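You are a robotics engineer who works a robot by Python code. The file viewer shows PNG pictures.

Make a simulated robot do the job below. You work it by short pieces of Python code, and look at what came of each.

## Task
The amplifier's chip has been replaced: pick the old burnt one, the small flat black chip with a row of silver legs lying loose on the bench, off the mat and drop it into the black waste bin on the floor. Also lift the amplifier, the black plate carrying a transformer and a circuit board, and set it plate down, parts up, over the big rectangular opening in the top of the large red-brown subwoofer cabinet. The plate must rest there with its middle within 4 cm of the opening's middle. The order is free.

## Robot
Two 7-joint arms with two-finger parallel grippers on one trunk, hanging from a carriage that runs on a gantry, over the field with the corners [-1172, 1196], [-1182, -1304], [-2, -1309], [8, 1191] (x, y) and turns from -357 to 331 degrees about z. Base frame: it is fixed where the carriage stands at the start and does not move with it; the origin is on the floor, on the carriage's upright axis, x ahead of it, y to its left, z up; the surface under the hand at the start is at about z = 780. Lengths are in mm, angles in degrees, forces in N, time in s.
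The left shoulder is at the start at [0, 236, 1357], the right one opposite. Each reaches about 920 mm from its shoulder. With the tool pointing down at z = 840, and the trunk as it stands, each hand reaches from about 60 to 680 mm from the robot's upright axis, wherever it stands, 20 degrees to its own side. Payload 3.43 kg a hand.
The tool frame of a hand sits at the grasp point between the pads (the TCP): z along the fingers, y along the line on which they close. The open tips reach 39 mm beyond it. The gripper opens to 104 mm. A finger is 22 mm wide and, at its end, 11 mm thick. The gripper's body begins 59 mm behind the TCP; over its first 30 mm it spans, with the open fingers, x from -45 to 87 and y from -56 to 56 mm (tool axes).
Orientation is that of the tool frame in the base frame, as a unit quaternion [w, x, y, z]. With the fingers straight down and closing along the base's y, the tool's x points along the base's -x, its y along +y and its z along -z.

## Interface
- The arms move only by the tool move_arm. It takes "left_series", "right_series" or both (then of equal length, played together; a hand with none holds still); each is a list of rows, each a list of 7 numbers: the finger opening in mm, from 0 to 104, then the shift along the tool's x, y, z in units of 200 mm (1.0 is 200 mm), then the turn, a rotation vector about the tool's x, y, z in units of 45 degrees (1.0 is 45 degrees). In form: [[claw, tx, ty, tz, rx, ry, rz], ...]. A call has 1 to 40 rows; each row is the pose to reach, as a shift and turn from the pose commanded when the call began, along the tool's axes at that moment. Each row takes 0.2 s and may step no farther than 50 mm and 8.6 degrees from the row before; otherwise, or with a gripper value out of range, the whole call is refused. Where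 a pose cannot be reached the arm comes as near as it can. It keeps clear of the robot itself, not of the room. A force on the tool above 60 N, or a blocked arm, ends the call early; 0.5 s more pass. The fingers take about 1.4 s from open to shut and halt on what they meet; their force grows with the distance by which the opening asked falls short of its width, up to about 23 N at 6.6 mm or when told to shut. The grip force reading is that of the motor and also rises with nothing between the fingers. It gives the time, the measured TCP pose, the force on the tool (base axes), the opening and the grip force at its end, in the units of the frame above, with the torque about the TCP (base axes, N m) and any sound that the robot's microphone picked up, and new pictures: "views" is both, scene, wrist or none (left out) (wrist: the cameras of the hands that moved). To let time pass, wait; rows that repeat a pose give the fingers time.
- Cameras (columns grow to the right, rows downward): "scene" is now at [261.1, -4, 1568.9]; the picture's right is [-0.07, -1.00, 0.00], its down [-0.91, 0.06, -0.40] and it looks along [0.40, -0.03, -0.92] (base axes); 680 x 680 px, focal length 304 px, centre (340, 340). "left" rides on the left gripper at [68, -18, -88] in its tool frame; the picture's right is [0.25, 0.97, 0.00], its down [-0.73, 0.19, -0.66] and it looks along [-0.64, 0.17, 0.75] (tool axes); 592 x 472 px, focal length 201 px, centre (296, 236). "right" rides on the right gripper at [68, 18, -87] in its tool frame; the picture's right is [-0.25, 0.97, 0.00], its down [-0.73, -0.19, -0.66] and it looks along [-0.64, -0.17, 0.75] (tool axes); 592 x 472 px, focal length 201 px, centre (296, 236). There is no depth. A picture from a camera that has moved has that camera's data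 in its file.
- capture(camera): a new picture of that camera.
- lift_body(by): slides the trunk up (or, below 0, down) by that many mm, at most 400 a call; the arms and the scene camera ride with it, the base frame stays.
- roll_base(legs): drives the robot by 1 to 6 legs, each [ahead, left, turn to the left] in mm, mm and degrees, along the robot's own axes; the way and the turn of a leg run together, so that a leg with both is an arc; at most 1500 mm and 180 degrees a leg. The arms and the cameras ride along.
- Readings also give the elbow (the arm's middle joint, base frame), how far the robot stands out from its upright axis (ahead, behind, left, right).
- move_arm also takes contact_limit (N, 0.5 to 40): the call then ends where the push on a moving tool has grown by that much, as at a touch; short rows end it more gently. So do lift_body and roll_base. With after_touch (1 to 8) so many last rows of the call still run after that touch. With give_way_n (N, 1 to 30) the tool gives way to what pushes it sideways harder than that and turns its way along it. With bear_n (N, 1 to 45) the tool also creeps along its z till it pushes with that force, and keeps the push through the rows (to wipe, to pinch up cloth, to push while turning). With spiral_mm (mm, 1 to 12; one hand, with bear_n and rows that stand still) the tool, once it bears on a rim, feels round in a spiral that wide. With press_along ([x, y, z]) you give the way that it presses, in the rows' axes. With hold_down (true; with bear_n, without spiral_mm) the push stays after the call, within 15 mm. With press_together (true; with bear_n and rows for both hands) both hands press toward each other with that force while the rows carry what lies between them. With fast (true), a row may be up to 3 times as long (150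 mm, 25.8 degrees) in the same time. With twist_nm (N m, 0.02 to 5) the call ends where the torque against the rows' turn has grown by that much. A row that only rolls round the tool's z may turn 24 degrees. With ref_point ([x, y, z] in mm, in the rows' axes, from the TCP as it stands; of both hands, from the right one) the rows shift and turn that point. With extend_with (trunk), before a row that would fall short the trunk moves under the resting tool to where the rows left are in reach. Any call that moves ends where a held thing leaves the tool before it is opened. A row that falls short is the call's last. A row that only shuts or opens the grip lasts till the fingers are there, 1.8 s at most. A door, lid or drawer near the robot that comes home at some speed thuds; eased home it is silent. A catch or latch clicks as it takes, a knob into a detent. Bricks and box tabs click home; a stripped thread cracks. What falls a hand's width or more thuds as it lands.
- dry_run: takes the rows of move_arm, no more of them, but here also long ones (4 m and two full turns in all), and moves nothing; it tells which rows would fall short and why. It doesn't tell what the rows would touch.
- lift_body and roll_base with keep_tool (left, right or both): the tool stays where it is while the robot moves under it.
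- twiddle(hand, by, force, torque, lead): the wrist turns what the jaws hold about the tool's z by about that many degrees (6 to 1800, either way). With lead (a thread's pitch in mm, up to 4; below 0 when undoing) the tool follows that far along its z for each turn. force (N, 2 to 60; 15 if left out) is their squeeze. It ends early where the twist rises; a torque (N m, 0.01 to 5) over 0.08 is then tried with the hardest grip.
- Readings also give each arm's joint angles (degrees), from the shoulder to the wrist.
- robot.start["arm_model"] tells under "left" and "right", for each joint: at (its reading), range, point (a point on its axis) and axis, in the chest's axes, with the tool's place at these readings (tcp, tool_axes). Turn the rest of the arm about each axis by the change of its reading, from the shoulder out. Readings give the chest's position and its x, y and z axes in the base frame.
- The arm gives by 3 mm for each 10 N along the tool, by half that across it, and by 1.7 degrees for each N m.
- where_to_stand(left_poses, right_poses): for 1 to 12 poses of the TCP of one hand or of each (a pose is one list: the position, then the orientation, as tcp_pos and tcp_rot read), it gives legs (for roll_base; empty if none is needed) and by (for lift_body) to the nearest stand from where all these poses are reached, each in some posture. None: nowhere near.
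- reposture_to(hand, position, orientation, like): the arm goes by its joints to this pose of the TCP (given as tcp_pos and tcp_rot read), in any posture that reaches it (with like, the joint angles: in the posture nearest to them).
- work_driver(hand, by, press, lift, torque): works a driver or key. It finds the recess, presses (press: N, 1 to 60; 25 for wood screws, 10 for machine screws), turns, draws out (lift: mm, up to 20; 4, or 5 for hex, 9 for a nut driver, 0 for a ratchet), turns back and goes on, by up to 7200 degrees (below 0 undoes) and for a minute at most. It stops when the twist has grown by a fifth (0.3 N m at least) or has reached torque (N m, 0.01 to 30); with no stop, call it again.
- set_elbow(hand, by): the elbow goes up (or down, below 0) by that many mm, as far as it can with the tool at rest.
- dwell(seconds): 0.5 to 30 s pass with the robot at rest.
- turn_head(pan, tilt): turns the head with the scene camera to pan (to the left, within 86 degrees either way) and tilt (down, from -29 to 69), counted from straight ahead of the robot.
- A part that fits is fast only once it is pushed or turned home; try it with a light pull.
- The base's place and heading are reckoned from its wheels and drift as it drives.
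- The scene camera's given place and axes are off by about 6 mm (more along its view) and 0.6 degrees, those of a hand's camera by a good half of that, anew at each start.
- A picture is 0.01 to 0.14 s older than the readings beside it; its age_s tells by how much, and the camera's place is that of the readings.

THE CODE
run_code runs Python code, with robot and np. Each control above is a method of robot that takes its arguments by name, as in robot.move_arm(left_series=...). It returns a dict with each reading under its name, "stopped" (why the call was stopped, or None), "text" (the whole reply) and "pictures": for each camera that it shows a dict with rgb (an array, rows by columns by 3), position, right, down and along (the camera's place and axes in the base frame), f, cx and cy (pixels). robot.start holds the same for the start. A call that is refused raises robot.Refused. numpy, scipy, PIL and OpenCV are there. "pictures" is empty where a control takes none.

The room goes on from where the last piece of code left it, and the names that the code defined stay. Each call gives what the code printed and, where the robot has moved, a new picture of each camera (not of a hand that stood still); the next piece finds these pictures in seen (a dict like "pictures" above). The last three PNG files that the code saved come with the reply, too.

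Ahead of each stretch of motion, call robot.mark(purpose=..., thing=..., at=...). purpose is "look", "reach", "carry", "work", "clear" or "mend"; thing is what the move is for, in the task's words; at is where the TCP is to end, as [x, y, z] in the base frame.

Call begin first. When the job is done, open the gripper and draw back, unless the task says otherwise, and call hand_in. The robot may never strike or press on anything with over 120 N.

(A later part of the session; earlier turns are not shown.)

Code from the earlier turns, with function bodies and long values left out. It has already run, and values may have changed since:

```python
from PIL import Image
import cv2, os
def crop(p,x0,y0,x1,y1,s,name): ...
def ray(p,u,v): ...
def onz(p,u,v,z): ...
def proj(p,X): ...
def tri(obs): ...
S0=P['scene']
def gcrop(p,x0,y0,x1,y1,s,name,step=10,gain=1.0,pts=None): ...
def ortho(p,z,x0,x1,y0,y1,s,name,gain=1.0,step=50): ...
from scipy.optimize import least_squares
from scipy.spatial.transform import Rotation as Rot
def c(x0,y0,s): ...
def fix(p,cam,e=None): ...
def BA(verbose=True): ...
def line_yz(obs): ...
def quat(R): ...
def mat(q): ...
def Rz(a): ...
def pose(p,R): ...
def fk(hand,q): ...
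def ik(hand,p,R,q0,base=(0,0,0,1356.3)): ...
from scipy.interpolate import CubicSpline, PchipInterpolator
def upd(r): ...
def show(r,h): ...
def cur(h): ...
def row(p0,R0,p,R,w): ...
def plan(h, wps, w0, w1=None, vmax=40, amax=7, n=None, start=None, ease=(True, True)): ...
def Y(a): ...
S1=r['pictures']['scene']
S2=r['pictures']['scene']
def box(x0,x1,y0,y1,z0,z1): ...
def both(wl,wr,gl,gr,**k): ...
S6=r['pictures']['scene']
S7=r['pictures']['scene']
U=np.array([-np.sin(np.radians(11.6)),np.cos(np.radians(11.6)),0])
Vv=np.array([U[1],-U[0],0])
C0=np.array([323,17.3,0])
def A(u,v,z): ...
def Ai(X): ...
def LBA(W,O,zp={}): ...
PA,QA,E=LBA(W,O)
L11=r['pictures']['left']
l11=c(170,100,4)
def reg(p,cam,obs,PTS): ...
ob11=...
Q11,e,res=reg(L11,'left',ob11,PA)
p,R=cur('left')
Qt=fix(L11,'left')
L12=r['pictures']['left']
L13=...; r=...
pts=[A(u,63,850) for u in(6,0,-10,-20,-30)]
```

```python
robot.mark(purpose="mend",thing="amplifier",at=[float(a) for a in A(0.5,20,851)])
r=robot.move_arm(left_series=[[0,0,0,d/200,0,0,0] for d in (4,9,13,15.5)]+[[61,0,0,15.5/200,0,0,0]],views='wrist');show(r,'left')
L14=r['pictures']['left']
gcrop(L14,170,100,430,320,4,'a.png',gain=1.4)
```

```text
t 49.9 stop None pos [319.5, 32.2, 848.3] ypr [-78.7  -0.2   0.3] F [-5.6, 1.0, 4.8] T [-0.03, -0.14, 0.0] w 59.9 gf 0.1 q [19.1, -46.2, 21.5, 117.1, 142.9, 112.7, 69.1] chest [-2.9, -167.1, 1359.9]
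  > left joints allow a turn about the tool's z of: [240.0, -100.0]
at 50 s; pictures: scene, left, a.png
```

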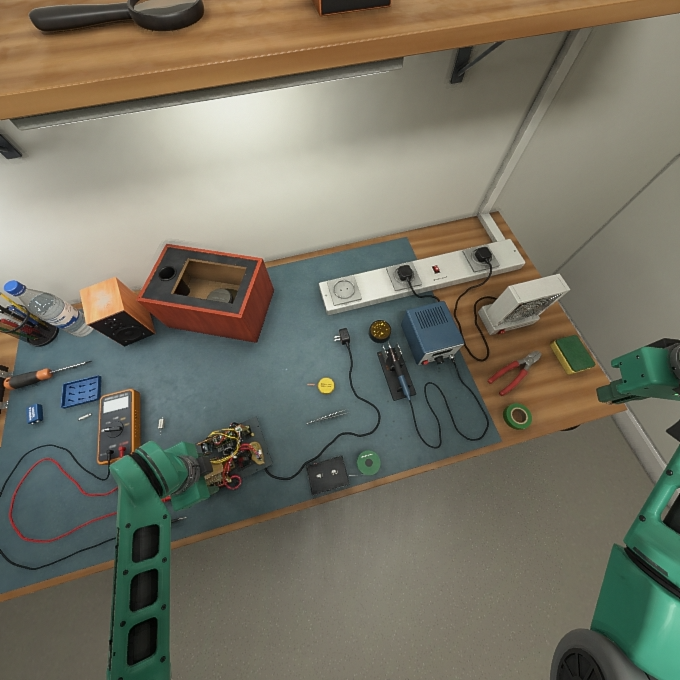

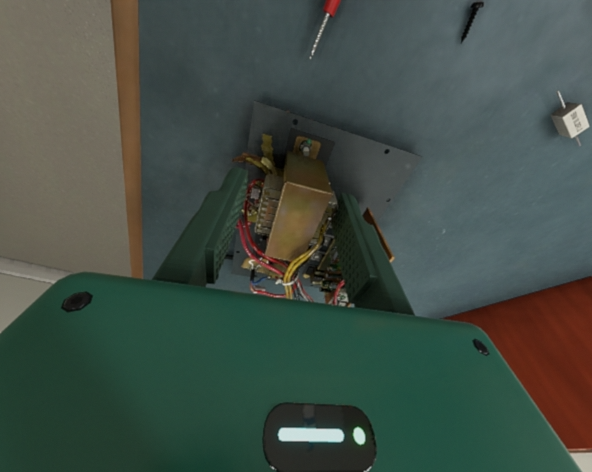

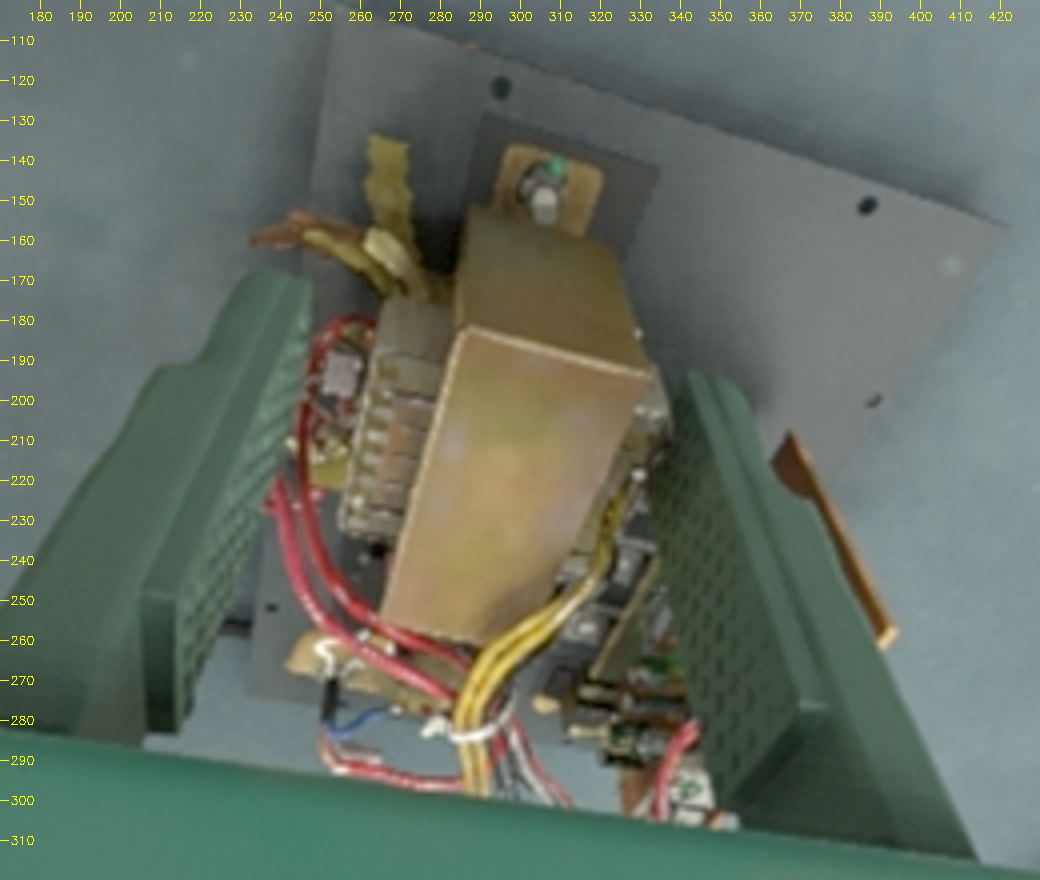

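```python
def amp_pose(p,obs,free=False,x0=None):
    Q=fix(p,'left');cc=np.r_[C0[:2],810]
    def T(x,X):
        Rm=Rot.from_rotvec(np.radians([x[4],x[5],x[3]])).as_matrix();return Rm@(X-cc)+cc+x[:3]
    def f(x):
        pr=[x[2]/1.0,x[4]/.4,x[5]/.4] if not free else [0,0,0]
        return np.concatenate([pr]+[(proj(Q,T(x,PA[n]))-uv)/.5 for n,uv in obs.items()])
    s=least_squares(f,np.zeros(6) if x0 is None else x0,loss='soft_l1');return s.x,s.fun[3:]*.5,(lambda X:T(s.x,X))
ob12={'h6':l11(466,100),'h1':l11(844,208),'tNL':l11(425,346),'tFL':l11(612,392),'tNR':l11(358,645)}
ob13={'h6':l11(468,81),'h1':l11(865,192),'tNL':l11(419,371),'tFL':l11(608,413),'tNR':l11(362,620)}
ob14={'h6':l11(500,88),'h1':l11(867,205),'tNL':l11(467,327),'tFL':l11(650,375),'tNR':l11(383,622),'h2':l11(271,607)}
for p_,o,fr in((L11,ob11,0),(L12,ob12,0),(L13,ob13,1),(L14,ob14,0),(L14,ob14,1)):
    x,res,T=amp_pose(p_,o,fr);print(x,res)
x,res,T14=amp_pose(L14,ob14)
print(Ai(T14(PA['capU'])),Ai(T14(PA['bobFL'])),Ai(cur('left')[0]))
```

```text
[-1.5  0.3 -0.   0.4  0.2  0.1] [ 0.5 -0.2  0.1  0.4 -0.7  0.2  0.5 -0.4  0.1 -0.6 -0.6  0.3 -0.1  0.2]
[-1.4 -0.6  1.   0.4 -0.1  0.2] [ 0.2  0.  -0.   0.2 -0.9  0.3  0.3 -0.3  0.2 -0.4]
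[-2.2  2.3 12.5  0.5  8.6  2.6] [ 0.7 -0.5 -0.4  0.1 -0.2 -0.  -0.2  0.1  0.5  0.3]
[ 1.2  5.1 -0.3 -1.4  0.2  0.5] [ 0.8 -0.3 -0.3  0.2 -0.4 -0.1  0.1 -0.1 -0.2  0.2  0.4  0.2]
[ 1.2  5.1 -0.5 -1.5  0.3  0.8] [ 0.6 -0.4 -0.6  0.1 -0.3  0.1  0.2 -0.  -0.1  0.2  0.3  0. ]
[ -0.8  40.7 838.7] [ 23.2  27.2 825.7] [ 15.3  -0.4 848.3]
at 50 s; pictures: none, as the robot has not moved
```

```python
def A2(u,v,z):
    X=T14(A(u,v,810));X[2]=z;return X
p0,R0_=cur('left');H=A2(0.5,20,903);yaw2=-78.4-1.7
rows=[row(p0,R0_,p0+U*du+Vv*dv+[0,0,dz],R0_,58) for du,dv,dz in((3,-1,1),(4.5,-1,8),(4.5,0,24),(4.5,1,44))]
a=p0+U*4.5+Vv*1+[0,0,44]
rows+=[row(p0,R0_,np.r_[(a+(H-a)*t)[:2],z],Y(-78.7+(yaw2+78.7)*t),w) for t,z,w in((0.15,902,70),(0.5,905,102),(0.85,904,102),(1,902,102))]
r=robot.move_arm(left_series=rows,views='both');show(r,'left')
L15=r['pictures']['left']
gcrop(L15,150,70,410,310,4,'a.png',gain=1.4)
```

```text
t 52.0 stop None pos [344.6, 26.6, 900.3] ypr [-80.2   0.1  -0.1] F [-0.3, -0.1, -0.7] T [0.04, -0.02, 0.0] w 102.2 gf 0.1 q [18.4, -44.5, 28.2, 117.5, 135.3, 126.6, 60.4] chest [-2.4, -167.3, 1359.9]
  > left joints allow a turn about the tool's z of: [240.0, -110.0]
at 52 s; pictures: scene, left, a.png
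```

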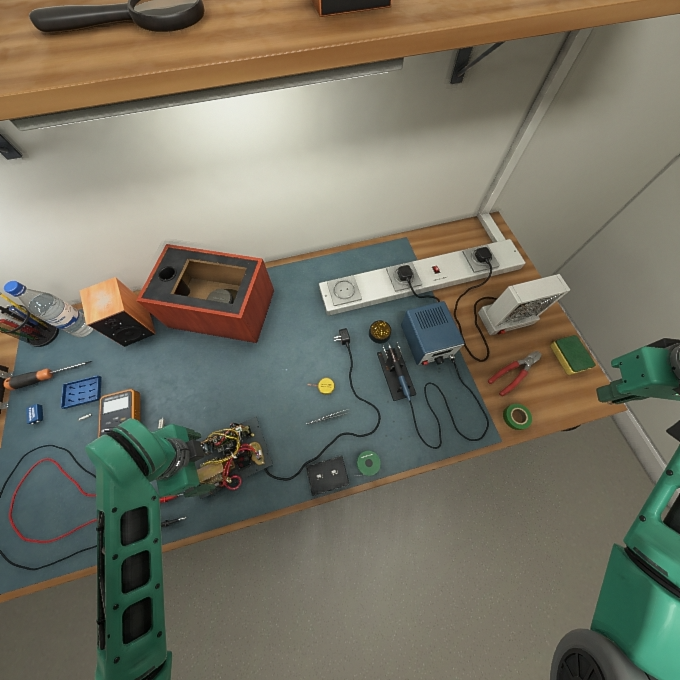

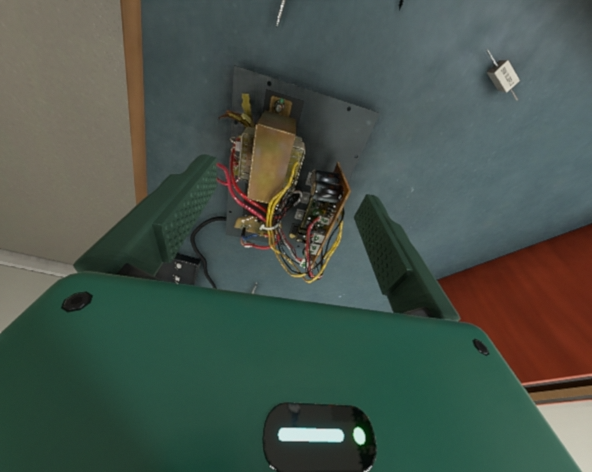

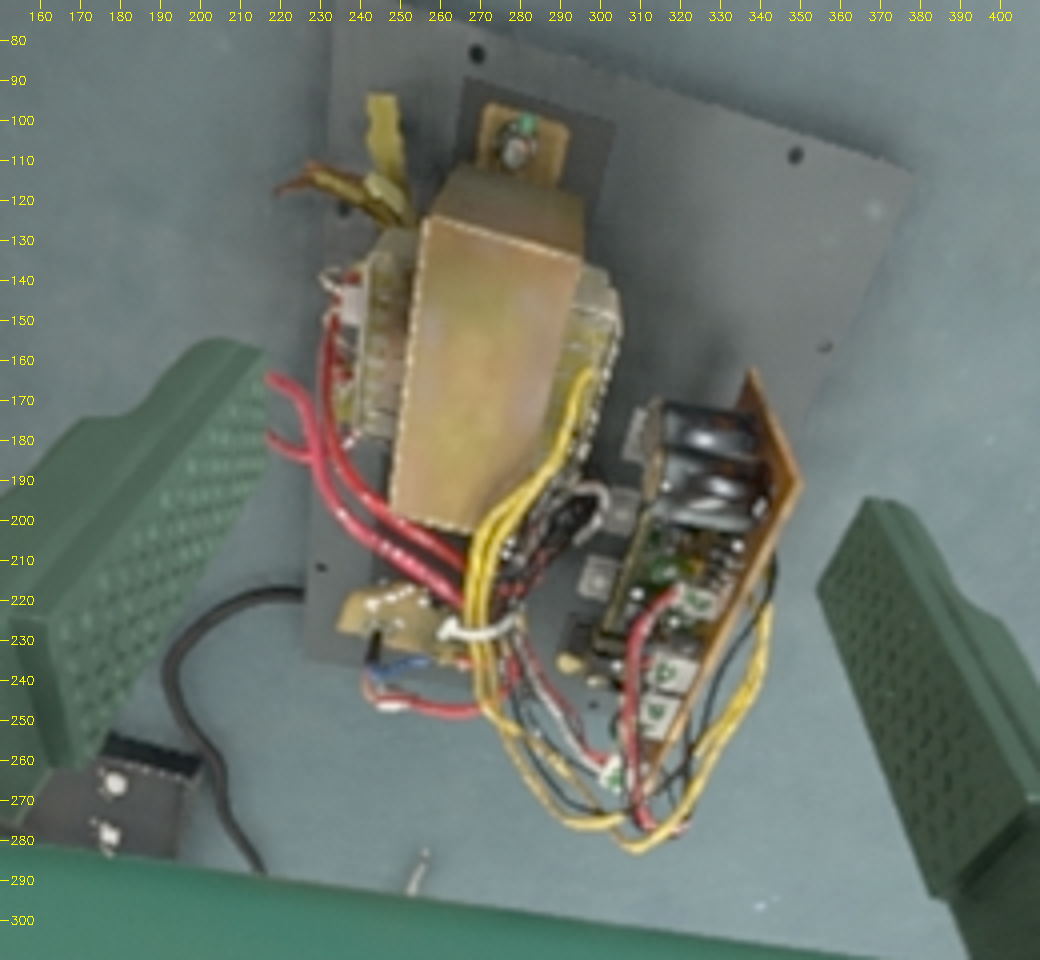

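```python
l15=c(150,70,4)
ob15={'h6':l15(477,54),'h1':l15(795,155),'tNL':l15(428,215),'tFL':l15(583,258),'tNR':l15(390,513),'h2':l15(321,567),'pcbL':l15(803,486),'h3':l15(593,705)}
x,res,T15=amp_pose(L15,ob15);print(x,res)
def inv(T,X):
    o=T(A(0,0,810));u=T(A(1,0,810))-o;v=T(A(0,1,810))-o;return np.array([(X-o)@u,(X-o)@v,X[2]]),np.degrees(np.arctan2(v[1],v[0]))
print(inv(T15,cur('left')[0]))
Q=fix(L15,'left')
for nm,uv in dict(blk=l15(776,555),yel=l15(745,592),pcbtop=l15(803,486),pcbbot=l15(752,370)).items():
    print(nm,[inv(T15,onz(Q,*uv,z))[0] for z in (800,835,850)])
```

```text
[ 2.   5.9  0.3 -1.5  0.1  0.2] [ 0.4 -0.5  0.2  0.2  0.2  0.2 -0.3 -0.  -0.   0.3 -0.2  0.2 -0.7 -1.
  0.2  0.1]
(array([  0.1,  19.6, 900.3]), np.float64(10.112163392270766))
blk [array([-39.1,  86.9, 800. ]), array([-19.1,  71.5, 835. ]), array([-10.5,  64.8, 850. ])]
yel [array([-53. ,  83.4, 800. ]), array([-30.4,  68.6, 835. ]), array([-20.7,  62.2, 850. ])]
pcbtop [array([-17.6,  85.2, 800. ]), array([ -1.6,  70.1, 835. ]), array([  5.2,  63.6, 850. ])]
pcbbot [array([  7.4,  60.8, 800. ]), array([ 18.7,  50.2, 835. ]), array([ 23.6,  45.7, 850. ])]
at 52 s; pictures: none, as the robot has not moved
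```

```python
def A3(u,v,z):
    X=T15(A(u,v,810));X[2]=z;return X
robot.mark(purpose="reach",thing="amplifier",at=[float(a) for a in A3(0,19.7,851)])
p0,R0_=cur('left');G=A3(0.1,19.7,851)
rows=[row(p0,R0_,p0+(G-p0)*t,Y(-80),102) for t in np.linspace(0.1,1,10)]
r=robot.move_arm(left_series=rows,contact_limit=5,views='both');show(r,'left');print(inv(T15,cur('left')[0]))
L16=r['pictures']['left']
gcrop(L16,150,80,410,320,4,'a.png',gain=1.4)
```

```text
t 54.5 stop None pos [342.9, 25.0, 851.4] ypr [-80.    0.1  -0.1] F [0.1, 0.4, 0.2] T [0.0, -0.01, 0.0] w 102.2 gf 0.2 q [18.5, -41.8, 22.8, 113.5, 141.5, 116.0, 66.4] chest [-2.4, -167.3, 1359.9]
  > left joints allow a turn about the tool's z of: [240.0, -100.0]
(array([ -1.3,  17.8, 851.4]), np.float64(10.112163392270766))
at 54 s; pictures: scene, left, a.png
```

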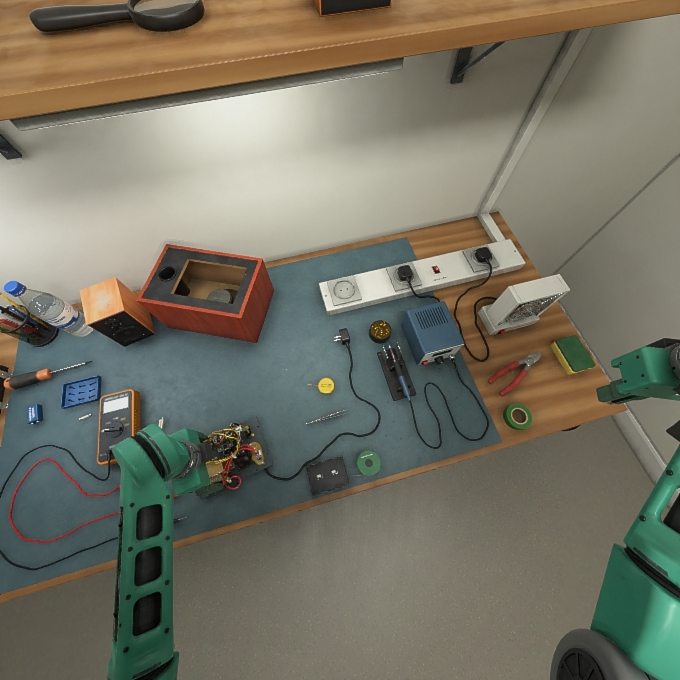

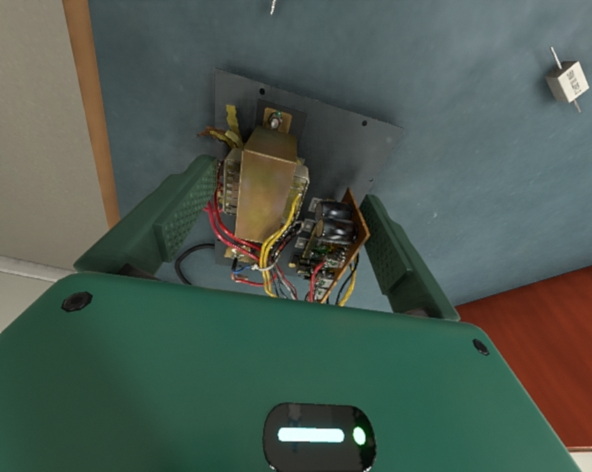

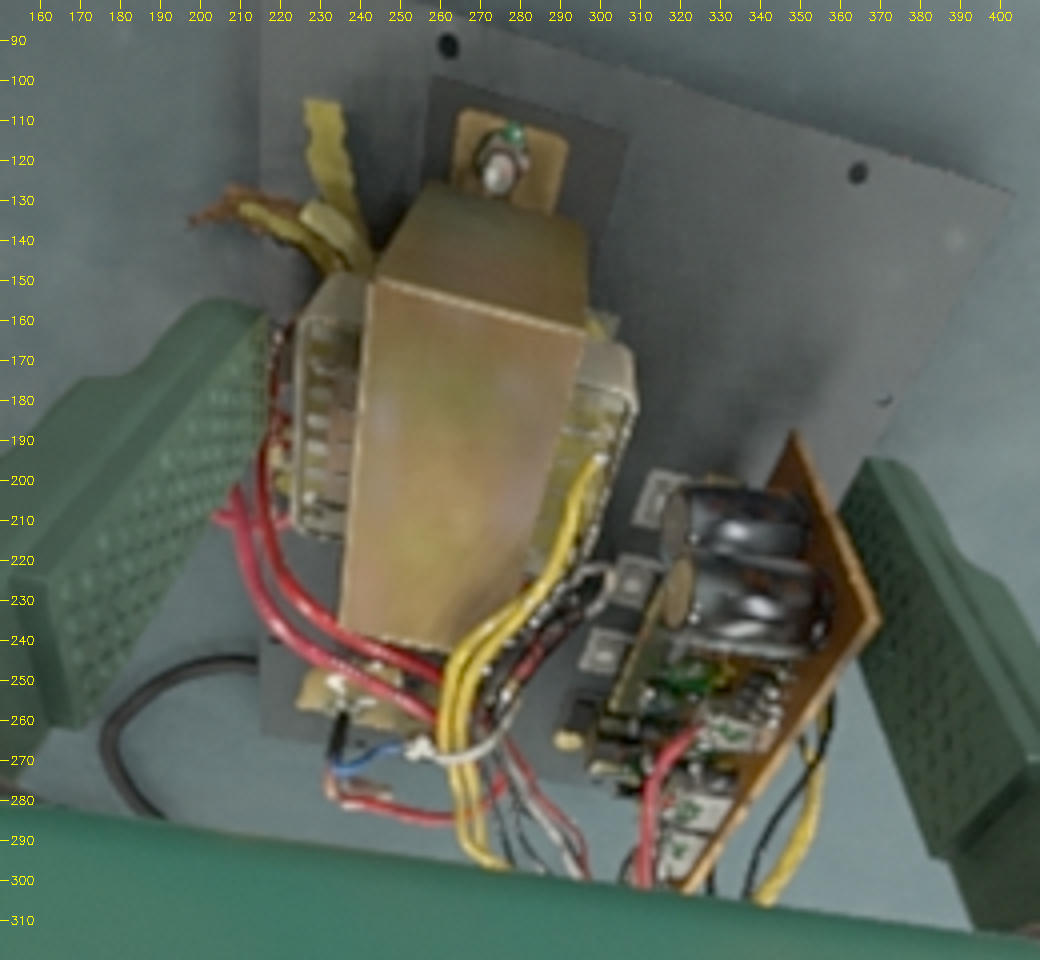

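```python
l16=c(150,80,4)
ob16={'h6':l16(449,46),'h1':l16(858,173),'tNL':l16(374,280),'tFL':l16(587,334),'tNR':l16(341,636),'pcbL':l16(881,617)}
x,res,T16=amp_pose(L16,ob16);print(x,res,inv(T16,cur('left')[0]))
r=robot.move_arm(left_series=[[94,0,0.5/200,1.5/200,0,0,0],[0,0,0.5/200,1.5/200,0,0,0]],views='wrist');show(r,'left')
L17=r['pictures']['left']
gcrop(L17,150,60,430,310,4,'a.png',gain=1.4)
if 83<r['left_grip_width']<93:
    robot.mark(purpose="carry",thing="amplifier",at=[343,25,870])
    r=robot.move_arm(left_series=[[0,0,0,-d/200,0,0,0] for d in (2,6,11,16,19,20)],views='both');show(r,'left')
    L18=r['pictures']['left'];S18=r['pictures']['scene']
    gcrop(L18,150,60,430,310,4,'b.png',gain=1.4)
```

```text
[ 2.8  5.3  2.9 -1.1 -0.1  0.2] [ 0.   0.   0.3  0.   0.   0.1 -0.1 -0.2  0.1  0.  -0.4 -0.1] (array([ -0.9,  17.1, 851.4]), np.float64(10.547107646536281))
t 55.9 stop None pos [345.2, 26.5, 849.2] ypr [-80.    0.4  -0.1] F [1.1, 0.9, 0.7] T [-0.02, 0.23, 0.02] w 88.7 gf 22.9 q [18.5, -41.4, 22.9, 112.9, 141.2, 116.5, 66.1] chest [-2.4, -167.3, 1359.9]
  > left joints allow a turn about the tool's z of: [240.0, -100.0]
t 57.8 stop None pos [344.1, 26.1, 869.8] ypr [-80.2   0.2   0.1] F [0.0, 0.1, -7.7] T [0.18, -0.02, -0.01] w 88.7 gf 22.3 q [18.4, -42.7, 24.8, 115.1, 138.8, 120.2, 64.2] chest [-2.6, -167.4, 1359.9]
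  > left joints allow a turn about the tool's z of: [240.0, -110.0]
at 58 s; pictures: scene, left, a.png, b.png
```

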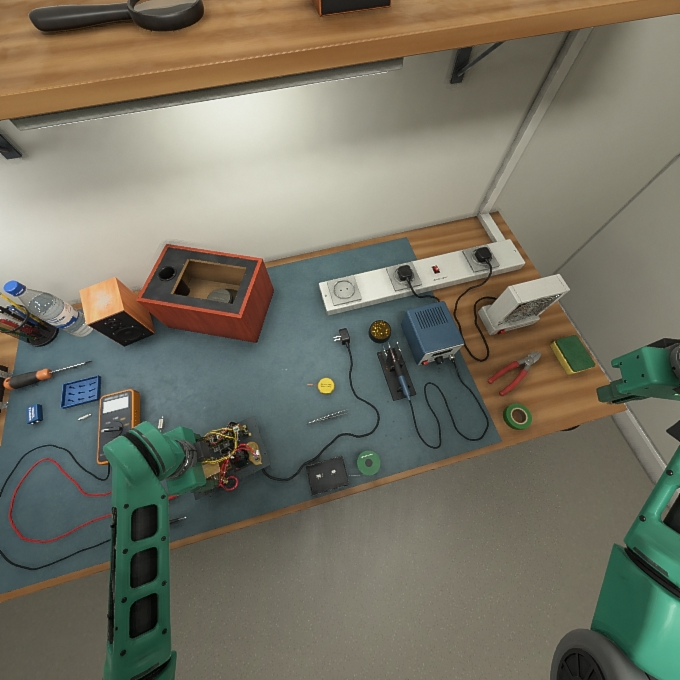

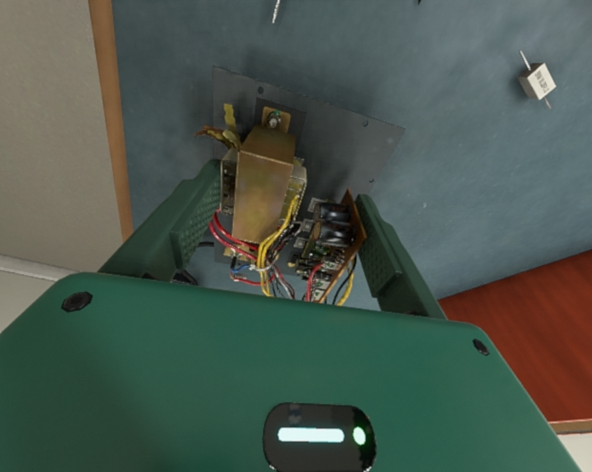

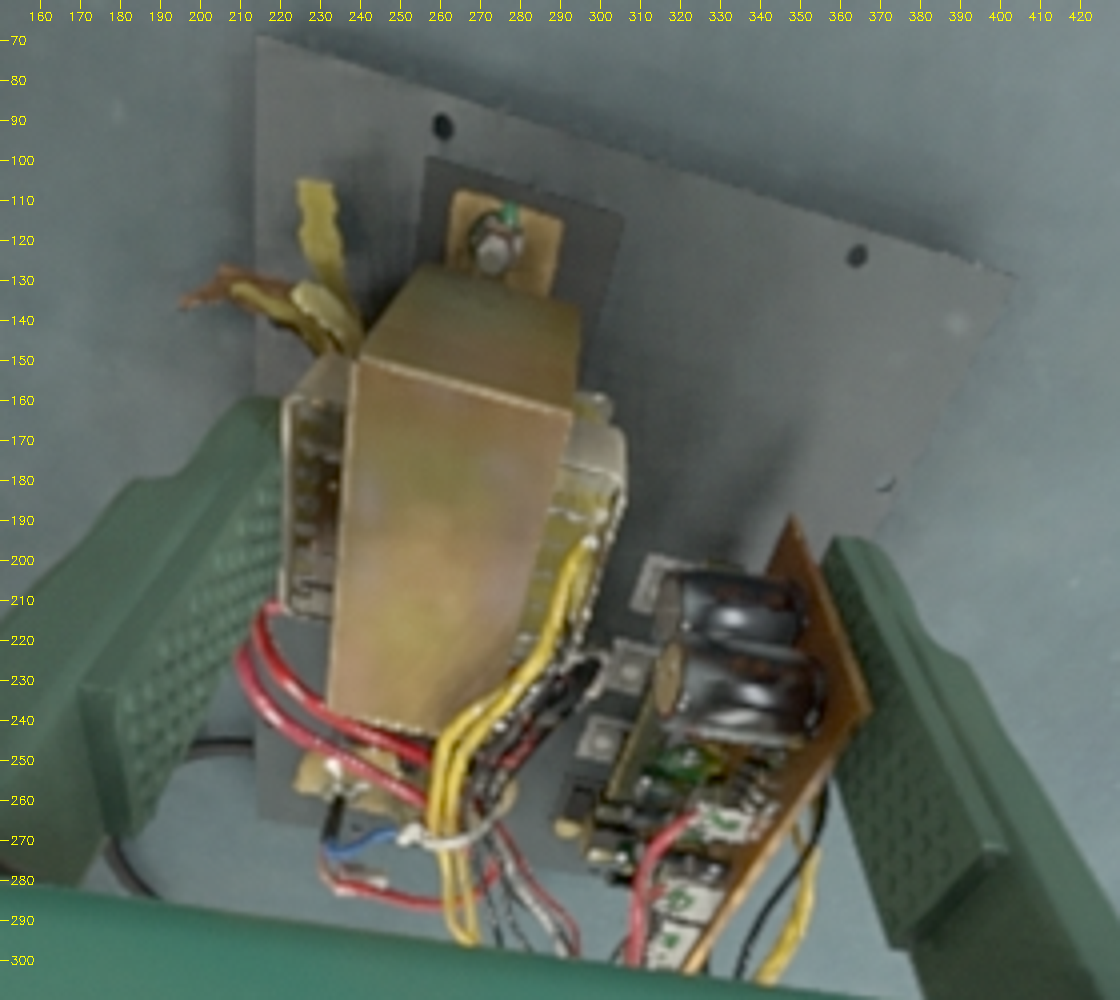

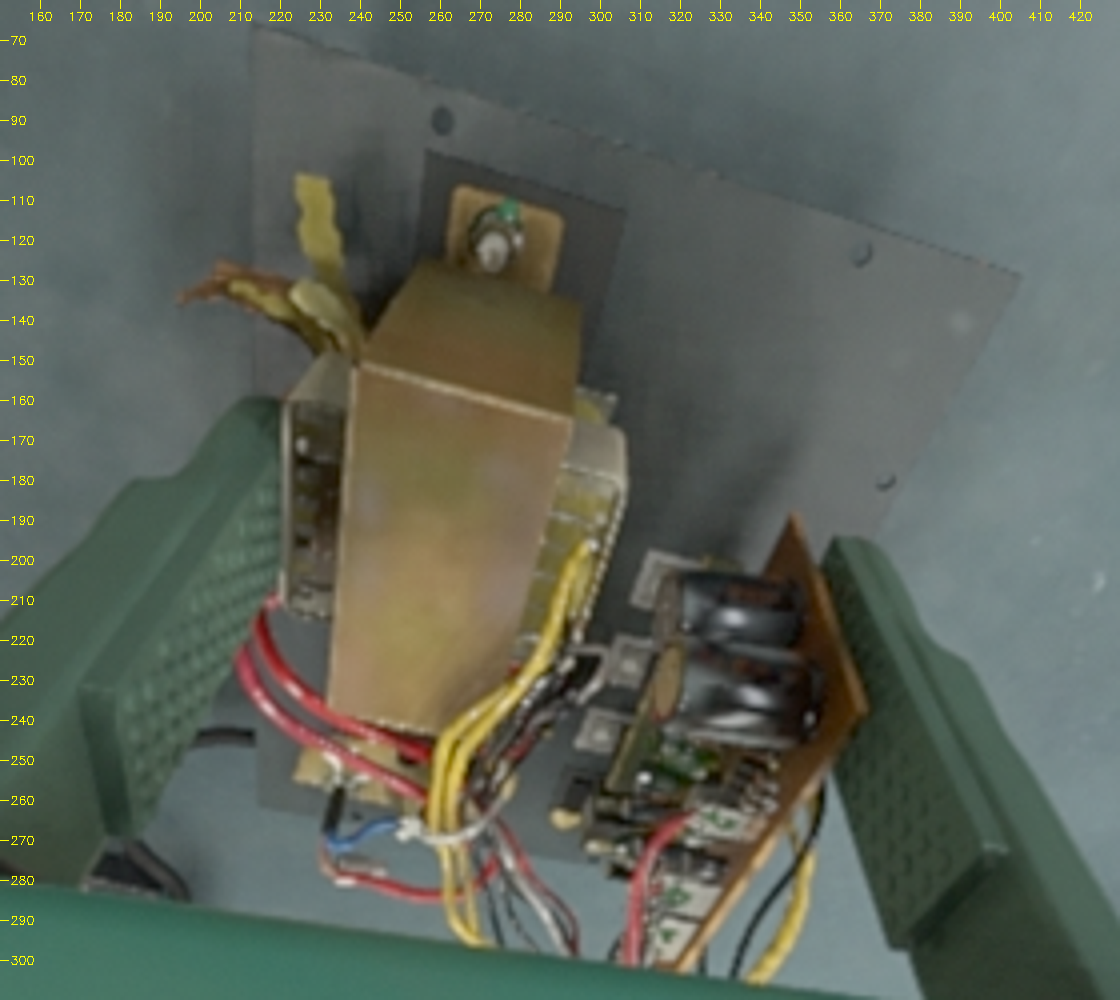

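```python
FS={k:fix(v,'scene') for k,v in dict(S0=S0,S1=S1,S2=S2,S7=S7,S6=S6).items()}
print('lamp corner',tri([(FS['S0'],323,89.5),(FS['S1'],407,96.5),(FS['S2'],414,45),(FS['S7'],19,131)]))
print('shelf low',line_yz([(FS['S0'],300,78.5),(FS['S1'],350,80),(FS['S2'],350,24),(FS['S7'],200,89),(FS['S7'],500,44)]))
ortho(FS['S6'],783,180,720,-480,40,1.7,'a.png',gain=1.3)
gcrop(S2,330,0,480,70,6,'b.png')
gcrop(S7,0,60,240,150,4,'c.png')
```

```text
lamp corner (array([ 677.5,   -4.6, 1351.2]), [array([0.2, 0.1]), array([-0.7, -0.6]), array([ 0.8, -0.5]), array([0.6, 0.9])])
shelf low [ 664.  1368.9]
at 58 s; pictures: a.png, b.png, c.png
```

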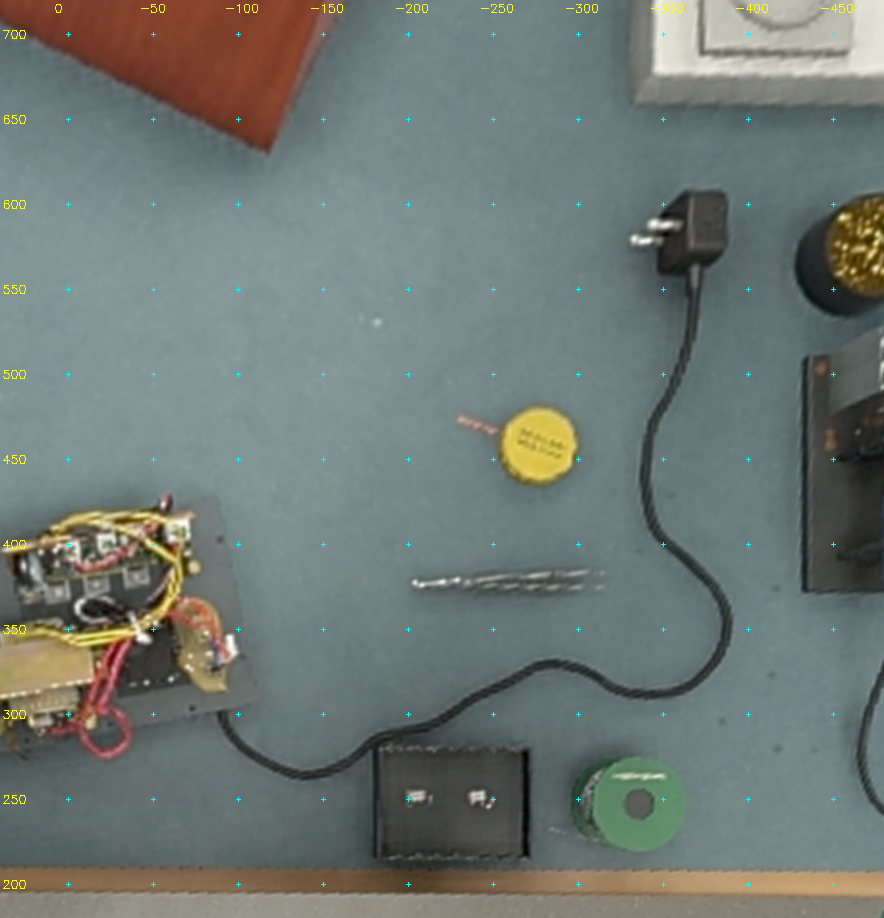

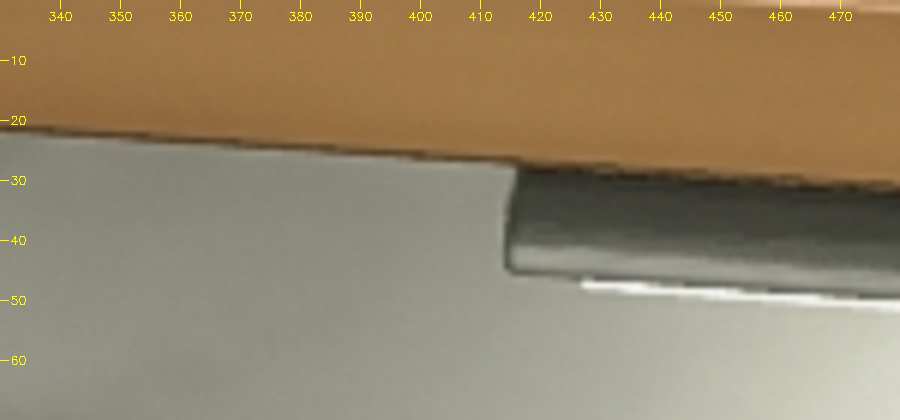

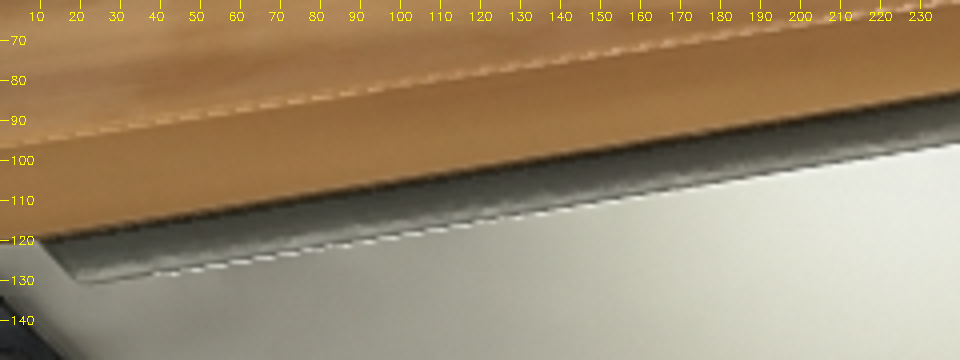

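```python
import time
cordp=np.array([[302,-91],[280,-101],[265,-135],[272,-165],[286,-185],[297,-218],[317,-255],[330,-287],[320,-315],[312,-345],[325,-375],[352,-388],[382,-370],[410,-345],[440,-340],[475,-347],[510,-362],[562,-369]],float)
sarc=np.r_[0,np.cumsum(np.linalg.norm(np.diff(cordp,axis=0),axis=1))];print('len',sarc[-1])
def sim(path,bend=0.0,mu=0.8,N=32,T=7.0):
    X=np.c_[CubicSpline(sarc,cordp)(np.linspace(0,sarc[-1],N)),np.zeros(N)]
    L=np.linalg.norm(np.diff(X,axis=0),axis=1);Vl=np.zeros_like(X);dt=0.0005;n=int(T/dt)
    Pp=np.array(path,float);s=np.r_[0,np.cumsum(np.linalg.norm(np.diff(Pp[:,:3],axis=0),axis=1))];f=PchipInterpolator(s,Pp)
    tt=np.clip(np.arange(n)/n/0.85,0,1);Z=f((tt*tt*(3-2*tt))*s[-1])
    a=np.radians(Z[:,3]+90);u=np.c_[-np.sin(a),np.cos(a)];v=np.c_[np.cos(a),np.sin(a)]
    E=np.c_[Z[:,:2]-102.5*u-61.5*v,Z[:,2]-849];E[:,:2]+=(X[0,:2]-E[0,:2])*(1-tt)[:,None]
    snaps=[];dw=np.zeros(2);dr=np.zeros(2)
    for i in range(n):
        X0=X.copy();Vl*=0.998;Vl[:,2]-=9810*dt
        if bend:
            c2=X[:-2]-2*X[1:-1]+X[2:];Fb=np.zeros_like(X);Fb[:-2]-=c2;Fb[1:-1]+=2*c2;Fb[2:]-=c2;Vl+=bend*Fb*dt
        X=X+Vl*dt;X[0]=E[i]
        w=np.ones(N);w[0]=0;w[-1]=0.04
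        for it in range(2):
          for k in(0,1):
            d=X[k+1::2]-X[k:-1:2];l=np.linalg.norm(d,axis=1);cc=((l-L[k::2])/l/(w[k+1::2]+w[k:-1:2]))[:,None]*d
            X[k:-1:2]+=cc*w[k:-1:2,None];X[k+1::2]-=cc*w[k+1::2,None]
        pen=np.maximum(-X[:,2],0);X[:,2]+=pen;dx=X[:,:2]-X0[:,:2];m=np.linalg.norm(dx,axis=1)+1e-12
        X[:,:2]-=dx*np.minimum(1,mu*pen/m)[:,None];X[0]=E[i]
        Vl=(X-X0)/dt;D=(X-X0)[:,:2]
        k=(abs(X[:,0]-379)<10)&(X[:,1]<-200)&(X[:,1]>-318)&(X[:,2]<5)
        if k.any(): dw+=D[k].mean(0)
        k=(np.linalg.norm(X[:,:2]-[458,-276],axis=1)<26)&(X[:,2]<12)
        if k.any(): dr+=D[k].mean(0)
        if i%(n//14)==0 or i==n-1: snaps.append(X.copy())
    return snaps,dw,dr
def draw(sn):
    im=np.full((540,500,3),255,np.uint8);tp=lambda X:(int(20-X[1]),int(760-X[0]))
    cv2.line(im,tp((377,-203)),tp((380,-315)),(255,0,0),4);cv2.circle(im,tp((458,-276)),22,(230,200,0),-1)
    for j,X in enumerate(sn):
        for a,b in zip(X[:-1],X[1:]): cv2.line(im,tp(a),tp(b),(0,0,0) if max(a[2],b[2])<8 else (150,200,255),3 if j==len(sn)-1 else 1)
    return im
end=[[640,-70,1040,-112],[777,-25,1025,-116.5],[777,-25,996,-116.5]]
PATHS={'low':[[344,26,849,-80],[380,20,940,-85],[520,-30,1030,-100]]+end,
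'high':[[344,26,849,-80],[380,10,980,-82],[440,-20,1110,-88],[461,-115,1110,-100],[560,-110,1090,-108]]+end,
'peel':[[344,26,849,-80],[370,-30,980,-82],[420,-130,1120,-88],[470,-210,1160,-95],[570,-190,1090,-100]]+end}
ims=[];t0=time.time()
for b in (0,3e3):
    rowi=[]
    for k,pth in PATHS.items():
        sn,dw,dr=sim(pth,bend=b);print(k,b,'tweezers',dw,'reel',dr,round(time.time()-t0));rowi.append(draw(sn))
    ims.append(np.hstack(rowi))
Image.fromarray(np.vstack(ims)).save('a.png')
```

```text
len 580.5511370180013
low 0 tweezers [85.2 34.4] reel [67.1 38.4] 5
high 0 tweezers [66.8  4.1] reel [35.8 18.7] 10
peel 0 tweezers [0. 0.] reel [107.7  99.9] 16
low 3000.0 tweezers [92.2 49.8] reel [10.8  5.4] 21
high 3000.0 tweezers [75.9 11.3] reel [6.4 3.3] 27
peel 3000.0 tweezers [68.4 86. ] reel [14.7  7.8] 32
at 58 s; pictures: a.png
```

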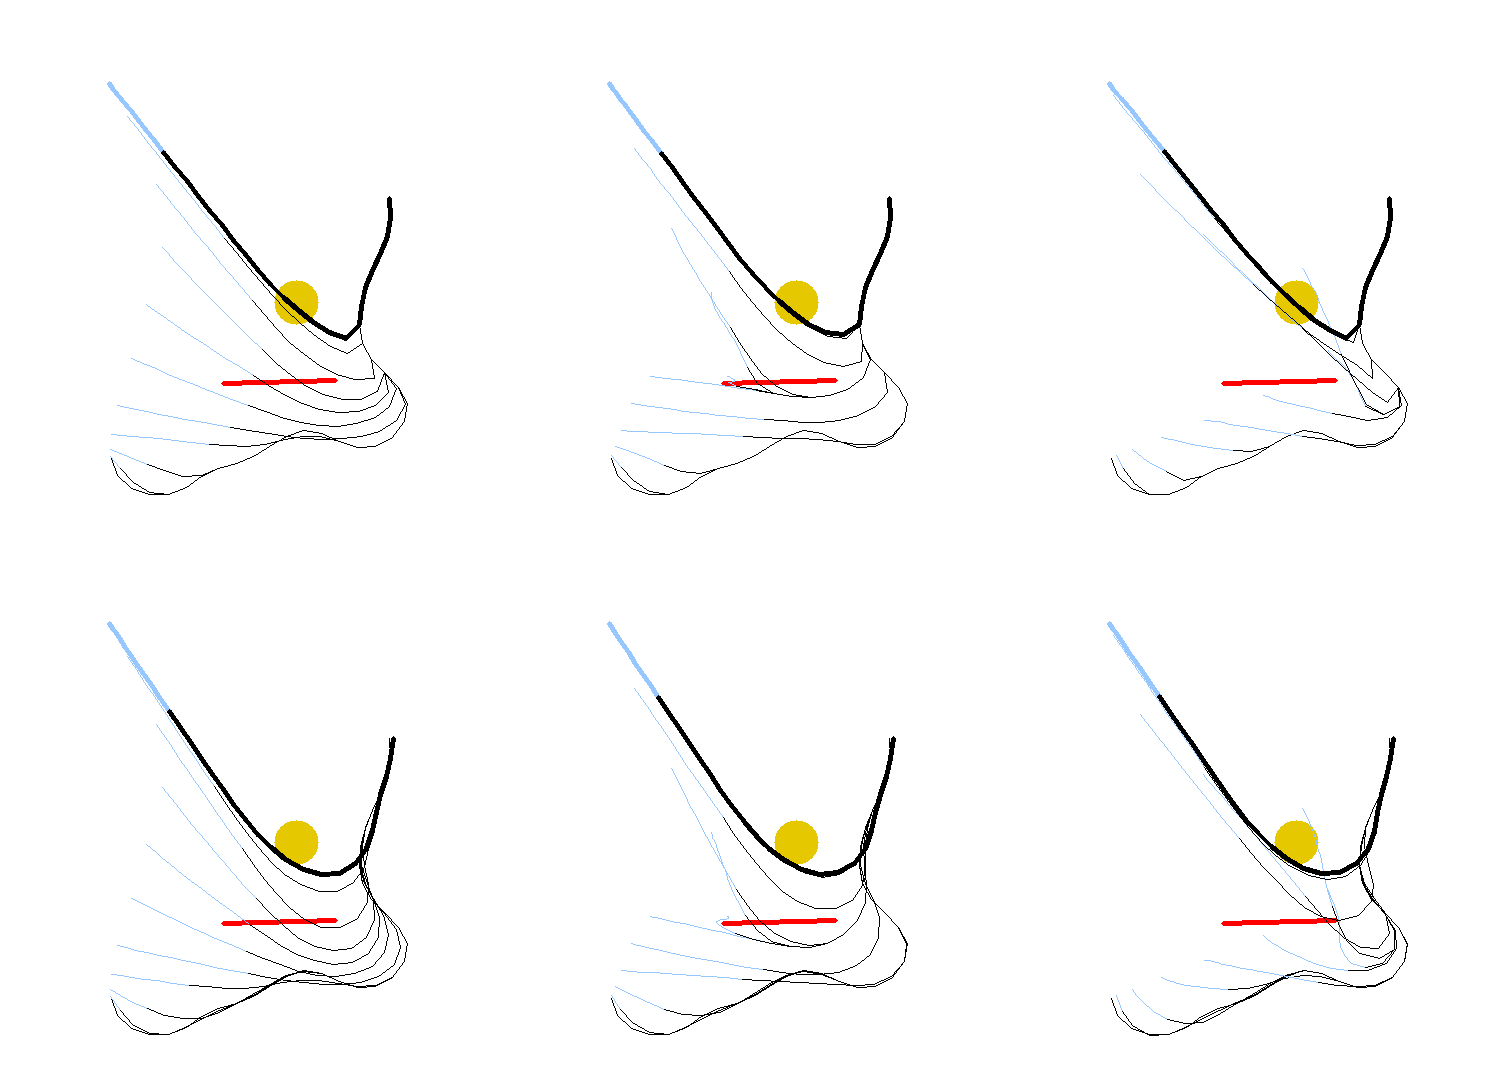

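```python
robot.mark(purpose="carry",thing="amplifier",at=[777,-25,996])
rows=plan('left',[([352,10,920],Y(-80.5)),([380,-75,1010],Y(-82))],0,vmax=22)
print(len(rows),robot.dry_run(left_series=rows)['text'])
r=robot.move_arm(left_series=rows,views='both');show(r,'left')
L19=r['pictures']['left'];S19=r['pictures']['scene'];R19=robot.capture(camera='right')['pictures']['right']
gcrop(S19,190,310,420,510,4,'a.png',gain=1.3)
gcrop(L19,0,60,430,310,2,'b.png',gain=1.4)
```

```text
11 every row is in reach
t 60.6 stop None pos [379.5, -74.0, 1009.1] ypr [-81.7  -0.1  -0.6] F [-0.9, -0.2, -7.7] T [0.22, 0.03, 0.0] w 88.7 gf 22.2 q [0.8, -41.2, 51.9, 106.5, 110.1, 159.5, 51.2] chest [-2.7, -167.3, 1359.9]
  > left joints allow a turn about the tool's z of: [240.0, -120.0]
at 61 s; pictures: scene, left, a.png, b.png
```

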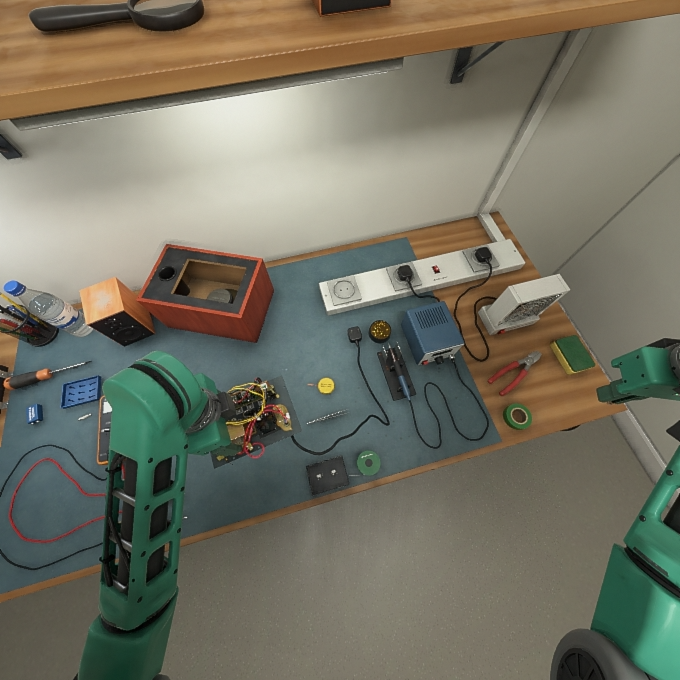

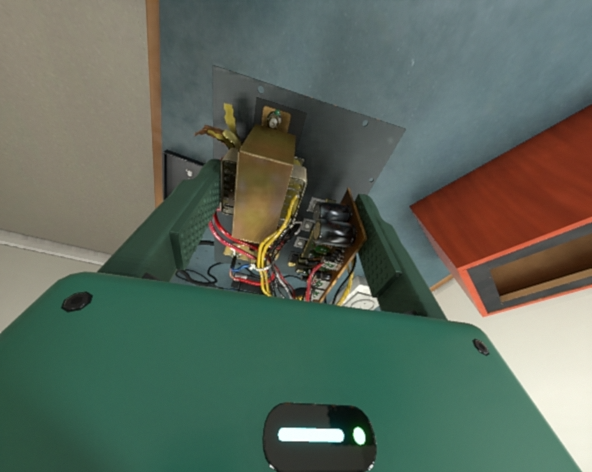

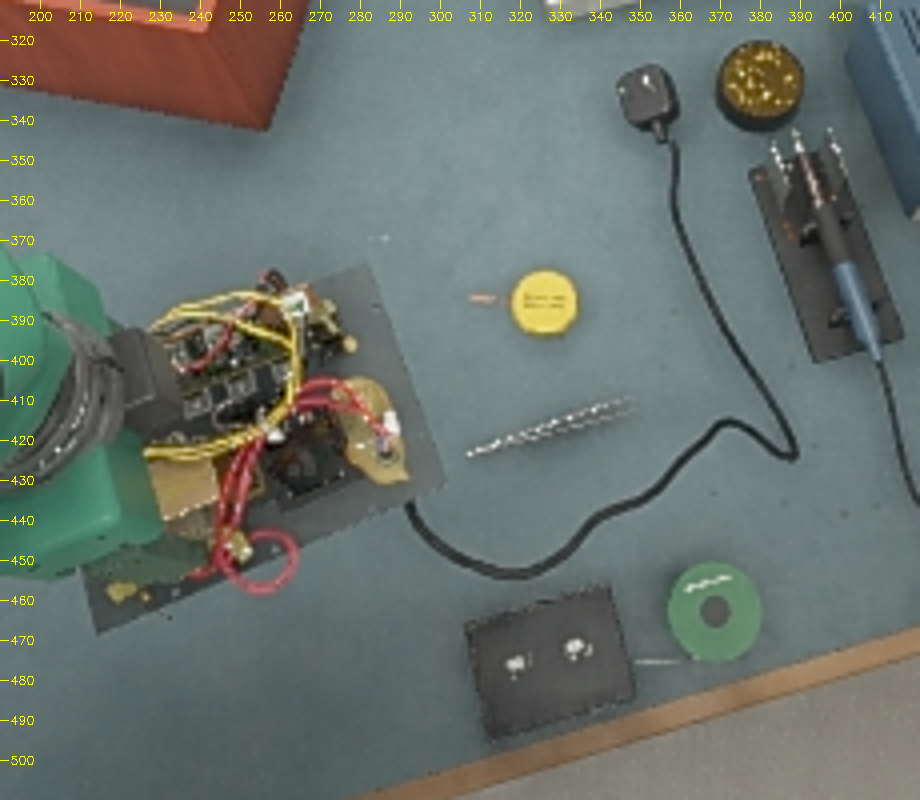

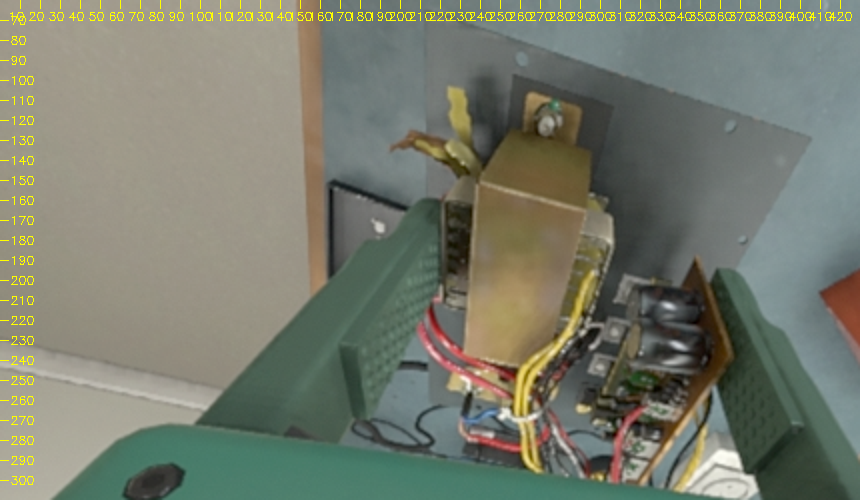

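```python
gcrop(R19,420,0,592,200,5,'a.png',gain=1.4)
gcrop(S19,330,315,400,365,12,'b.png',gain=1.4)
ortho(fix(S19,'scene'),783,180,720,-480,40,1.7,'c.png',gain=1.3)
```

```text
at 61 s; pictures: a.png, b.png, c.png
```

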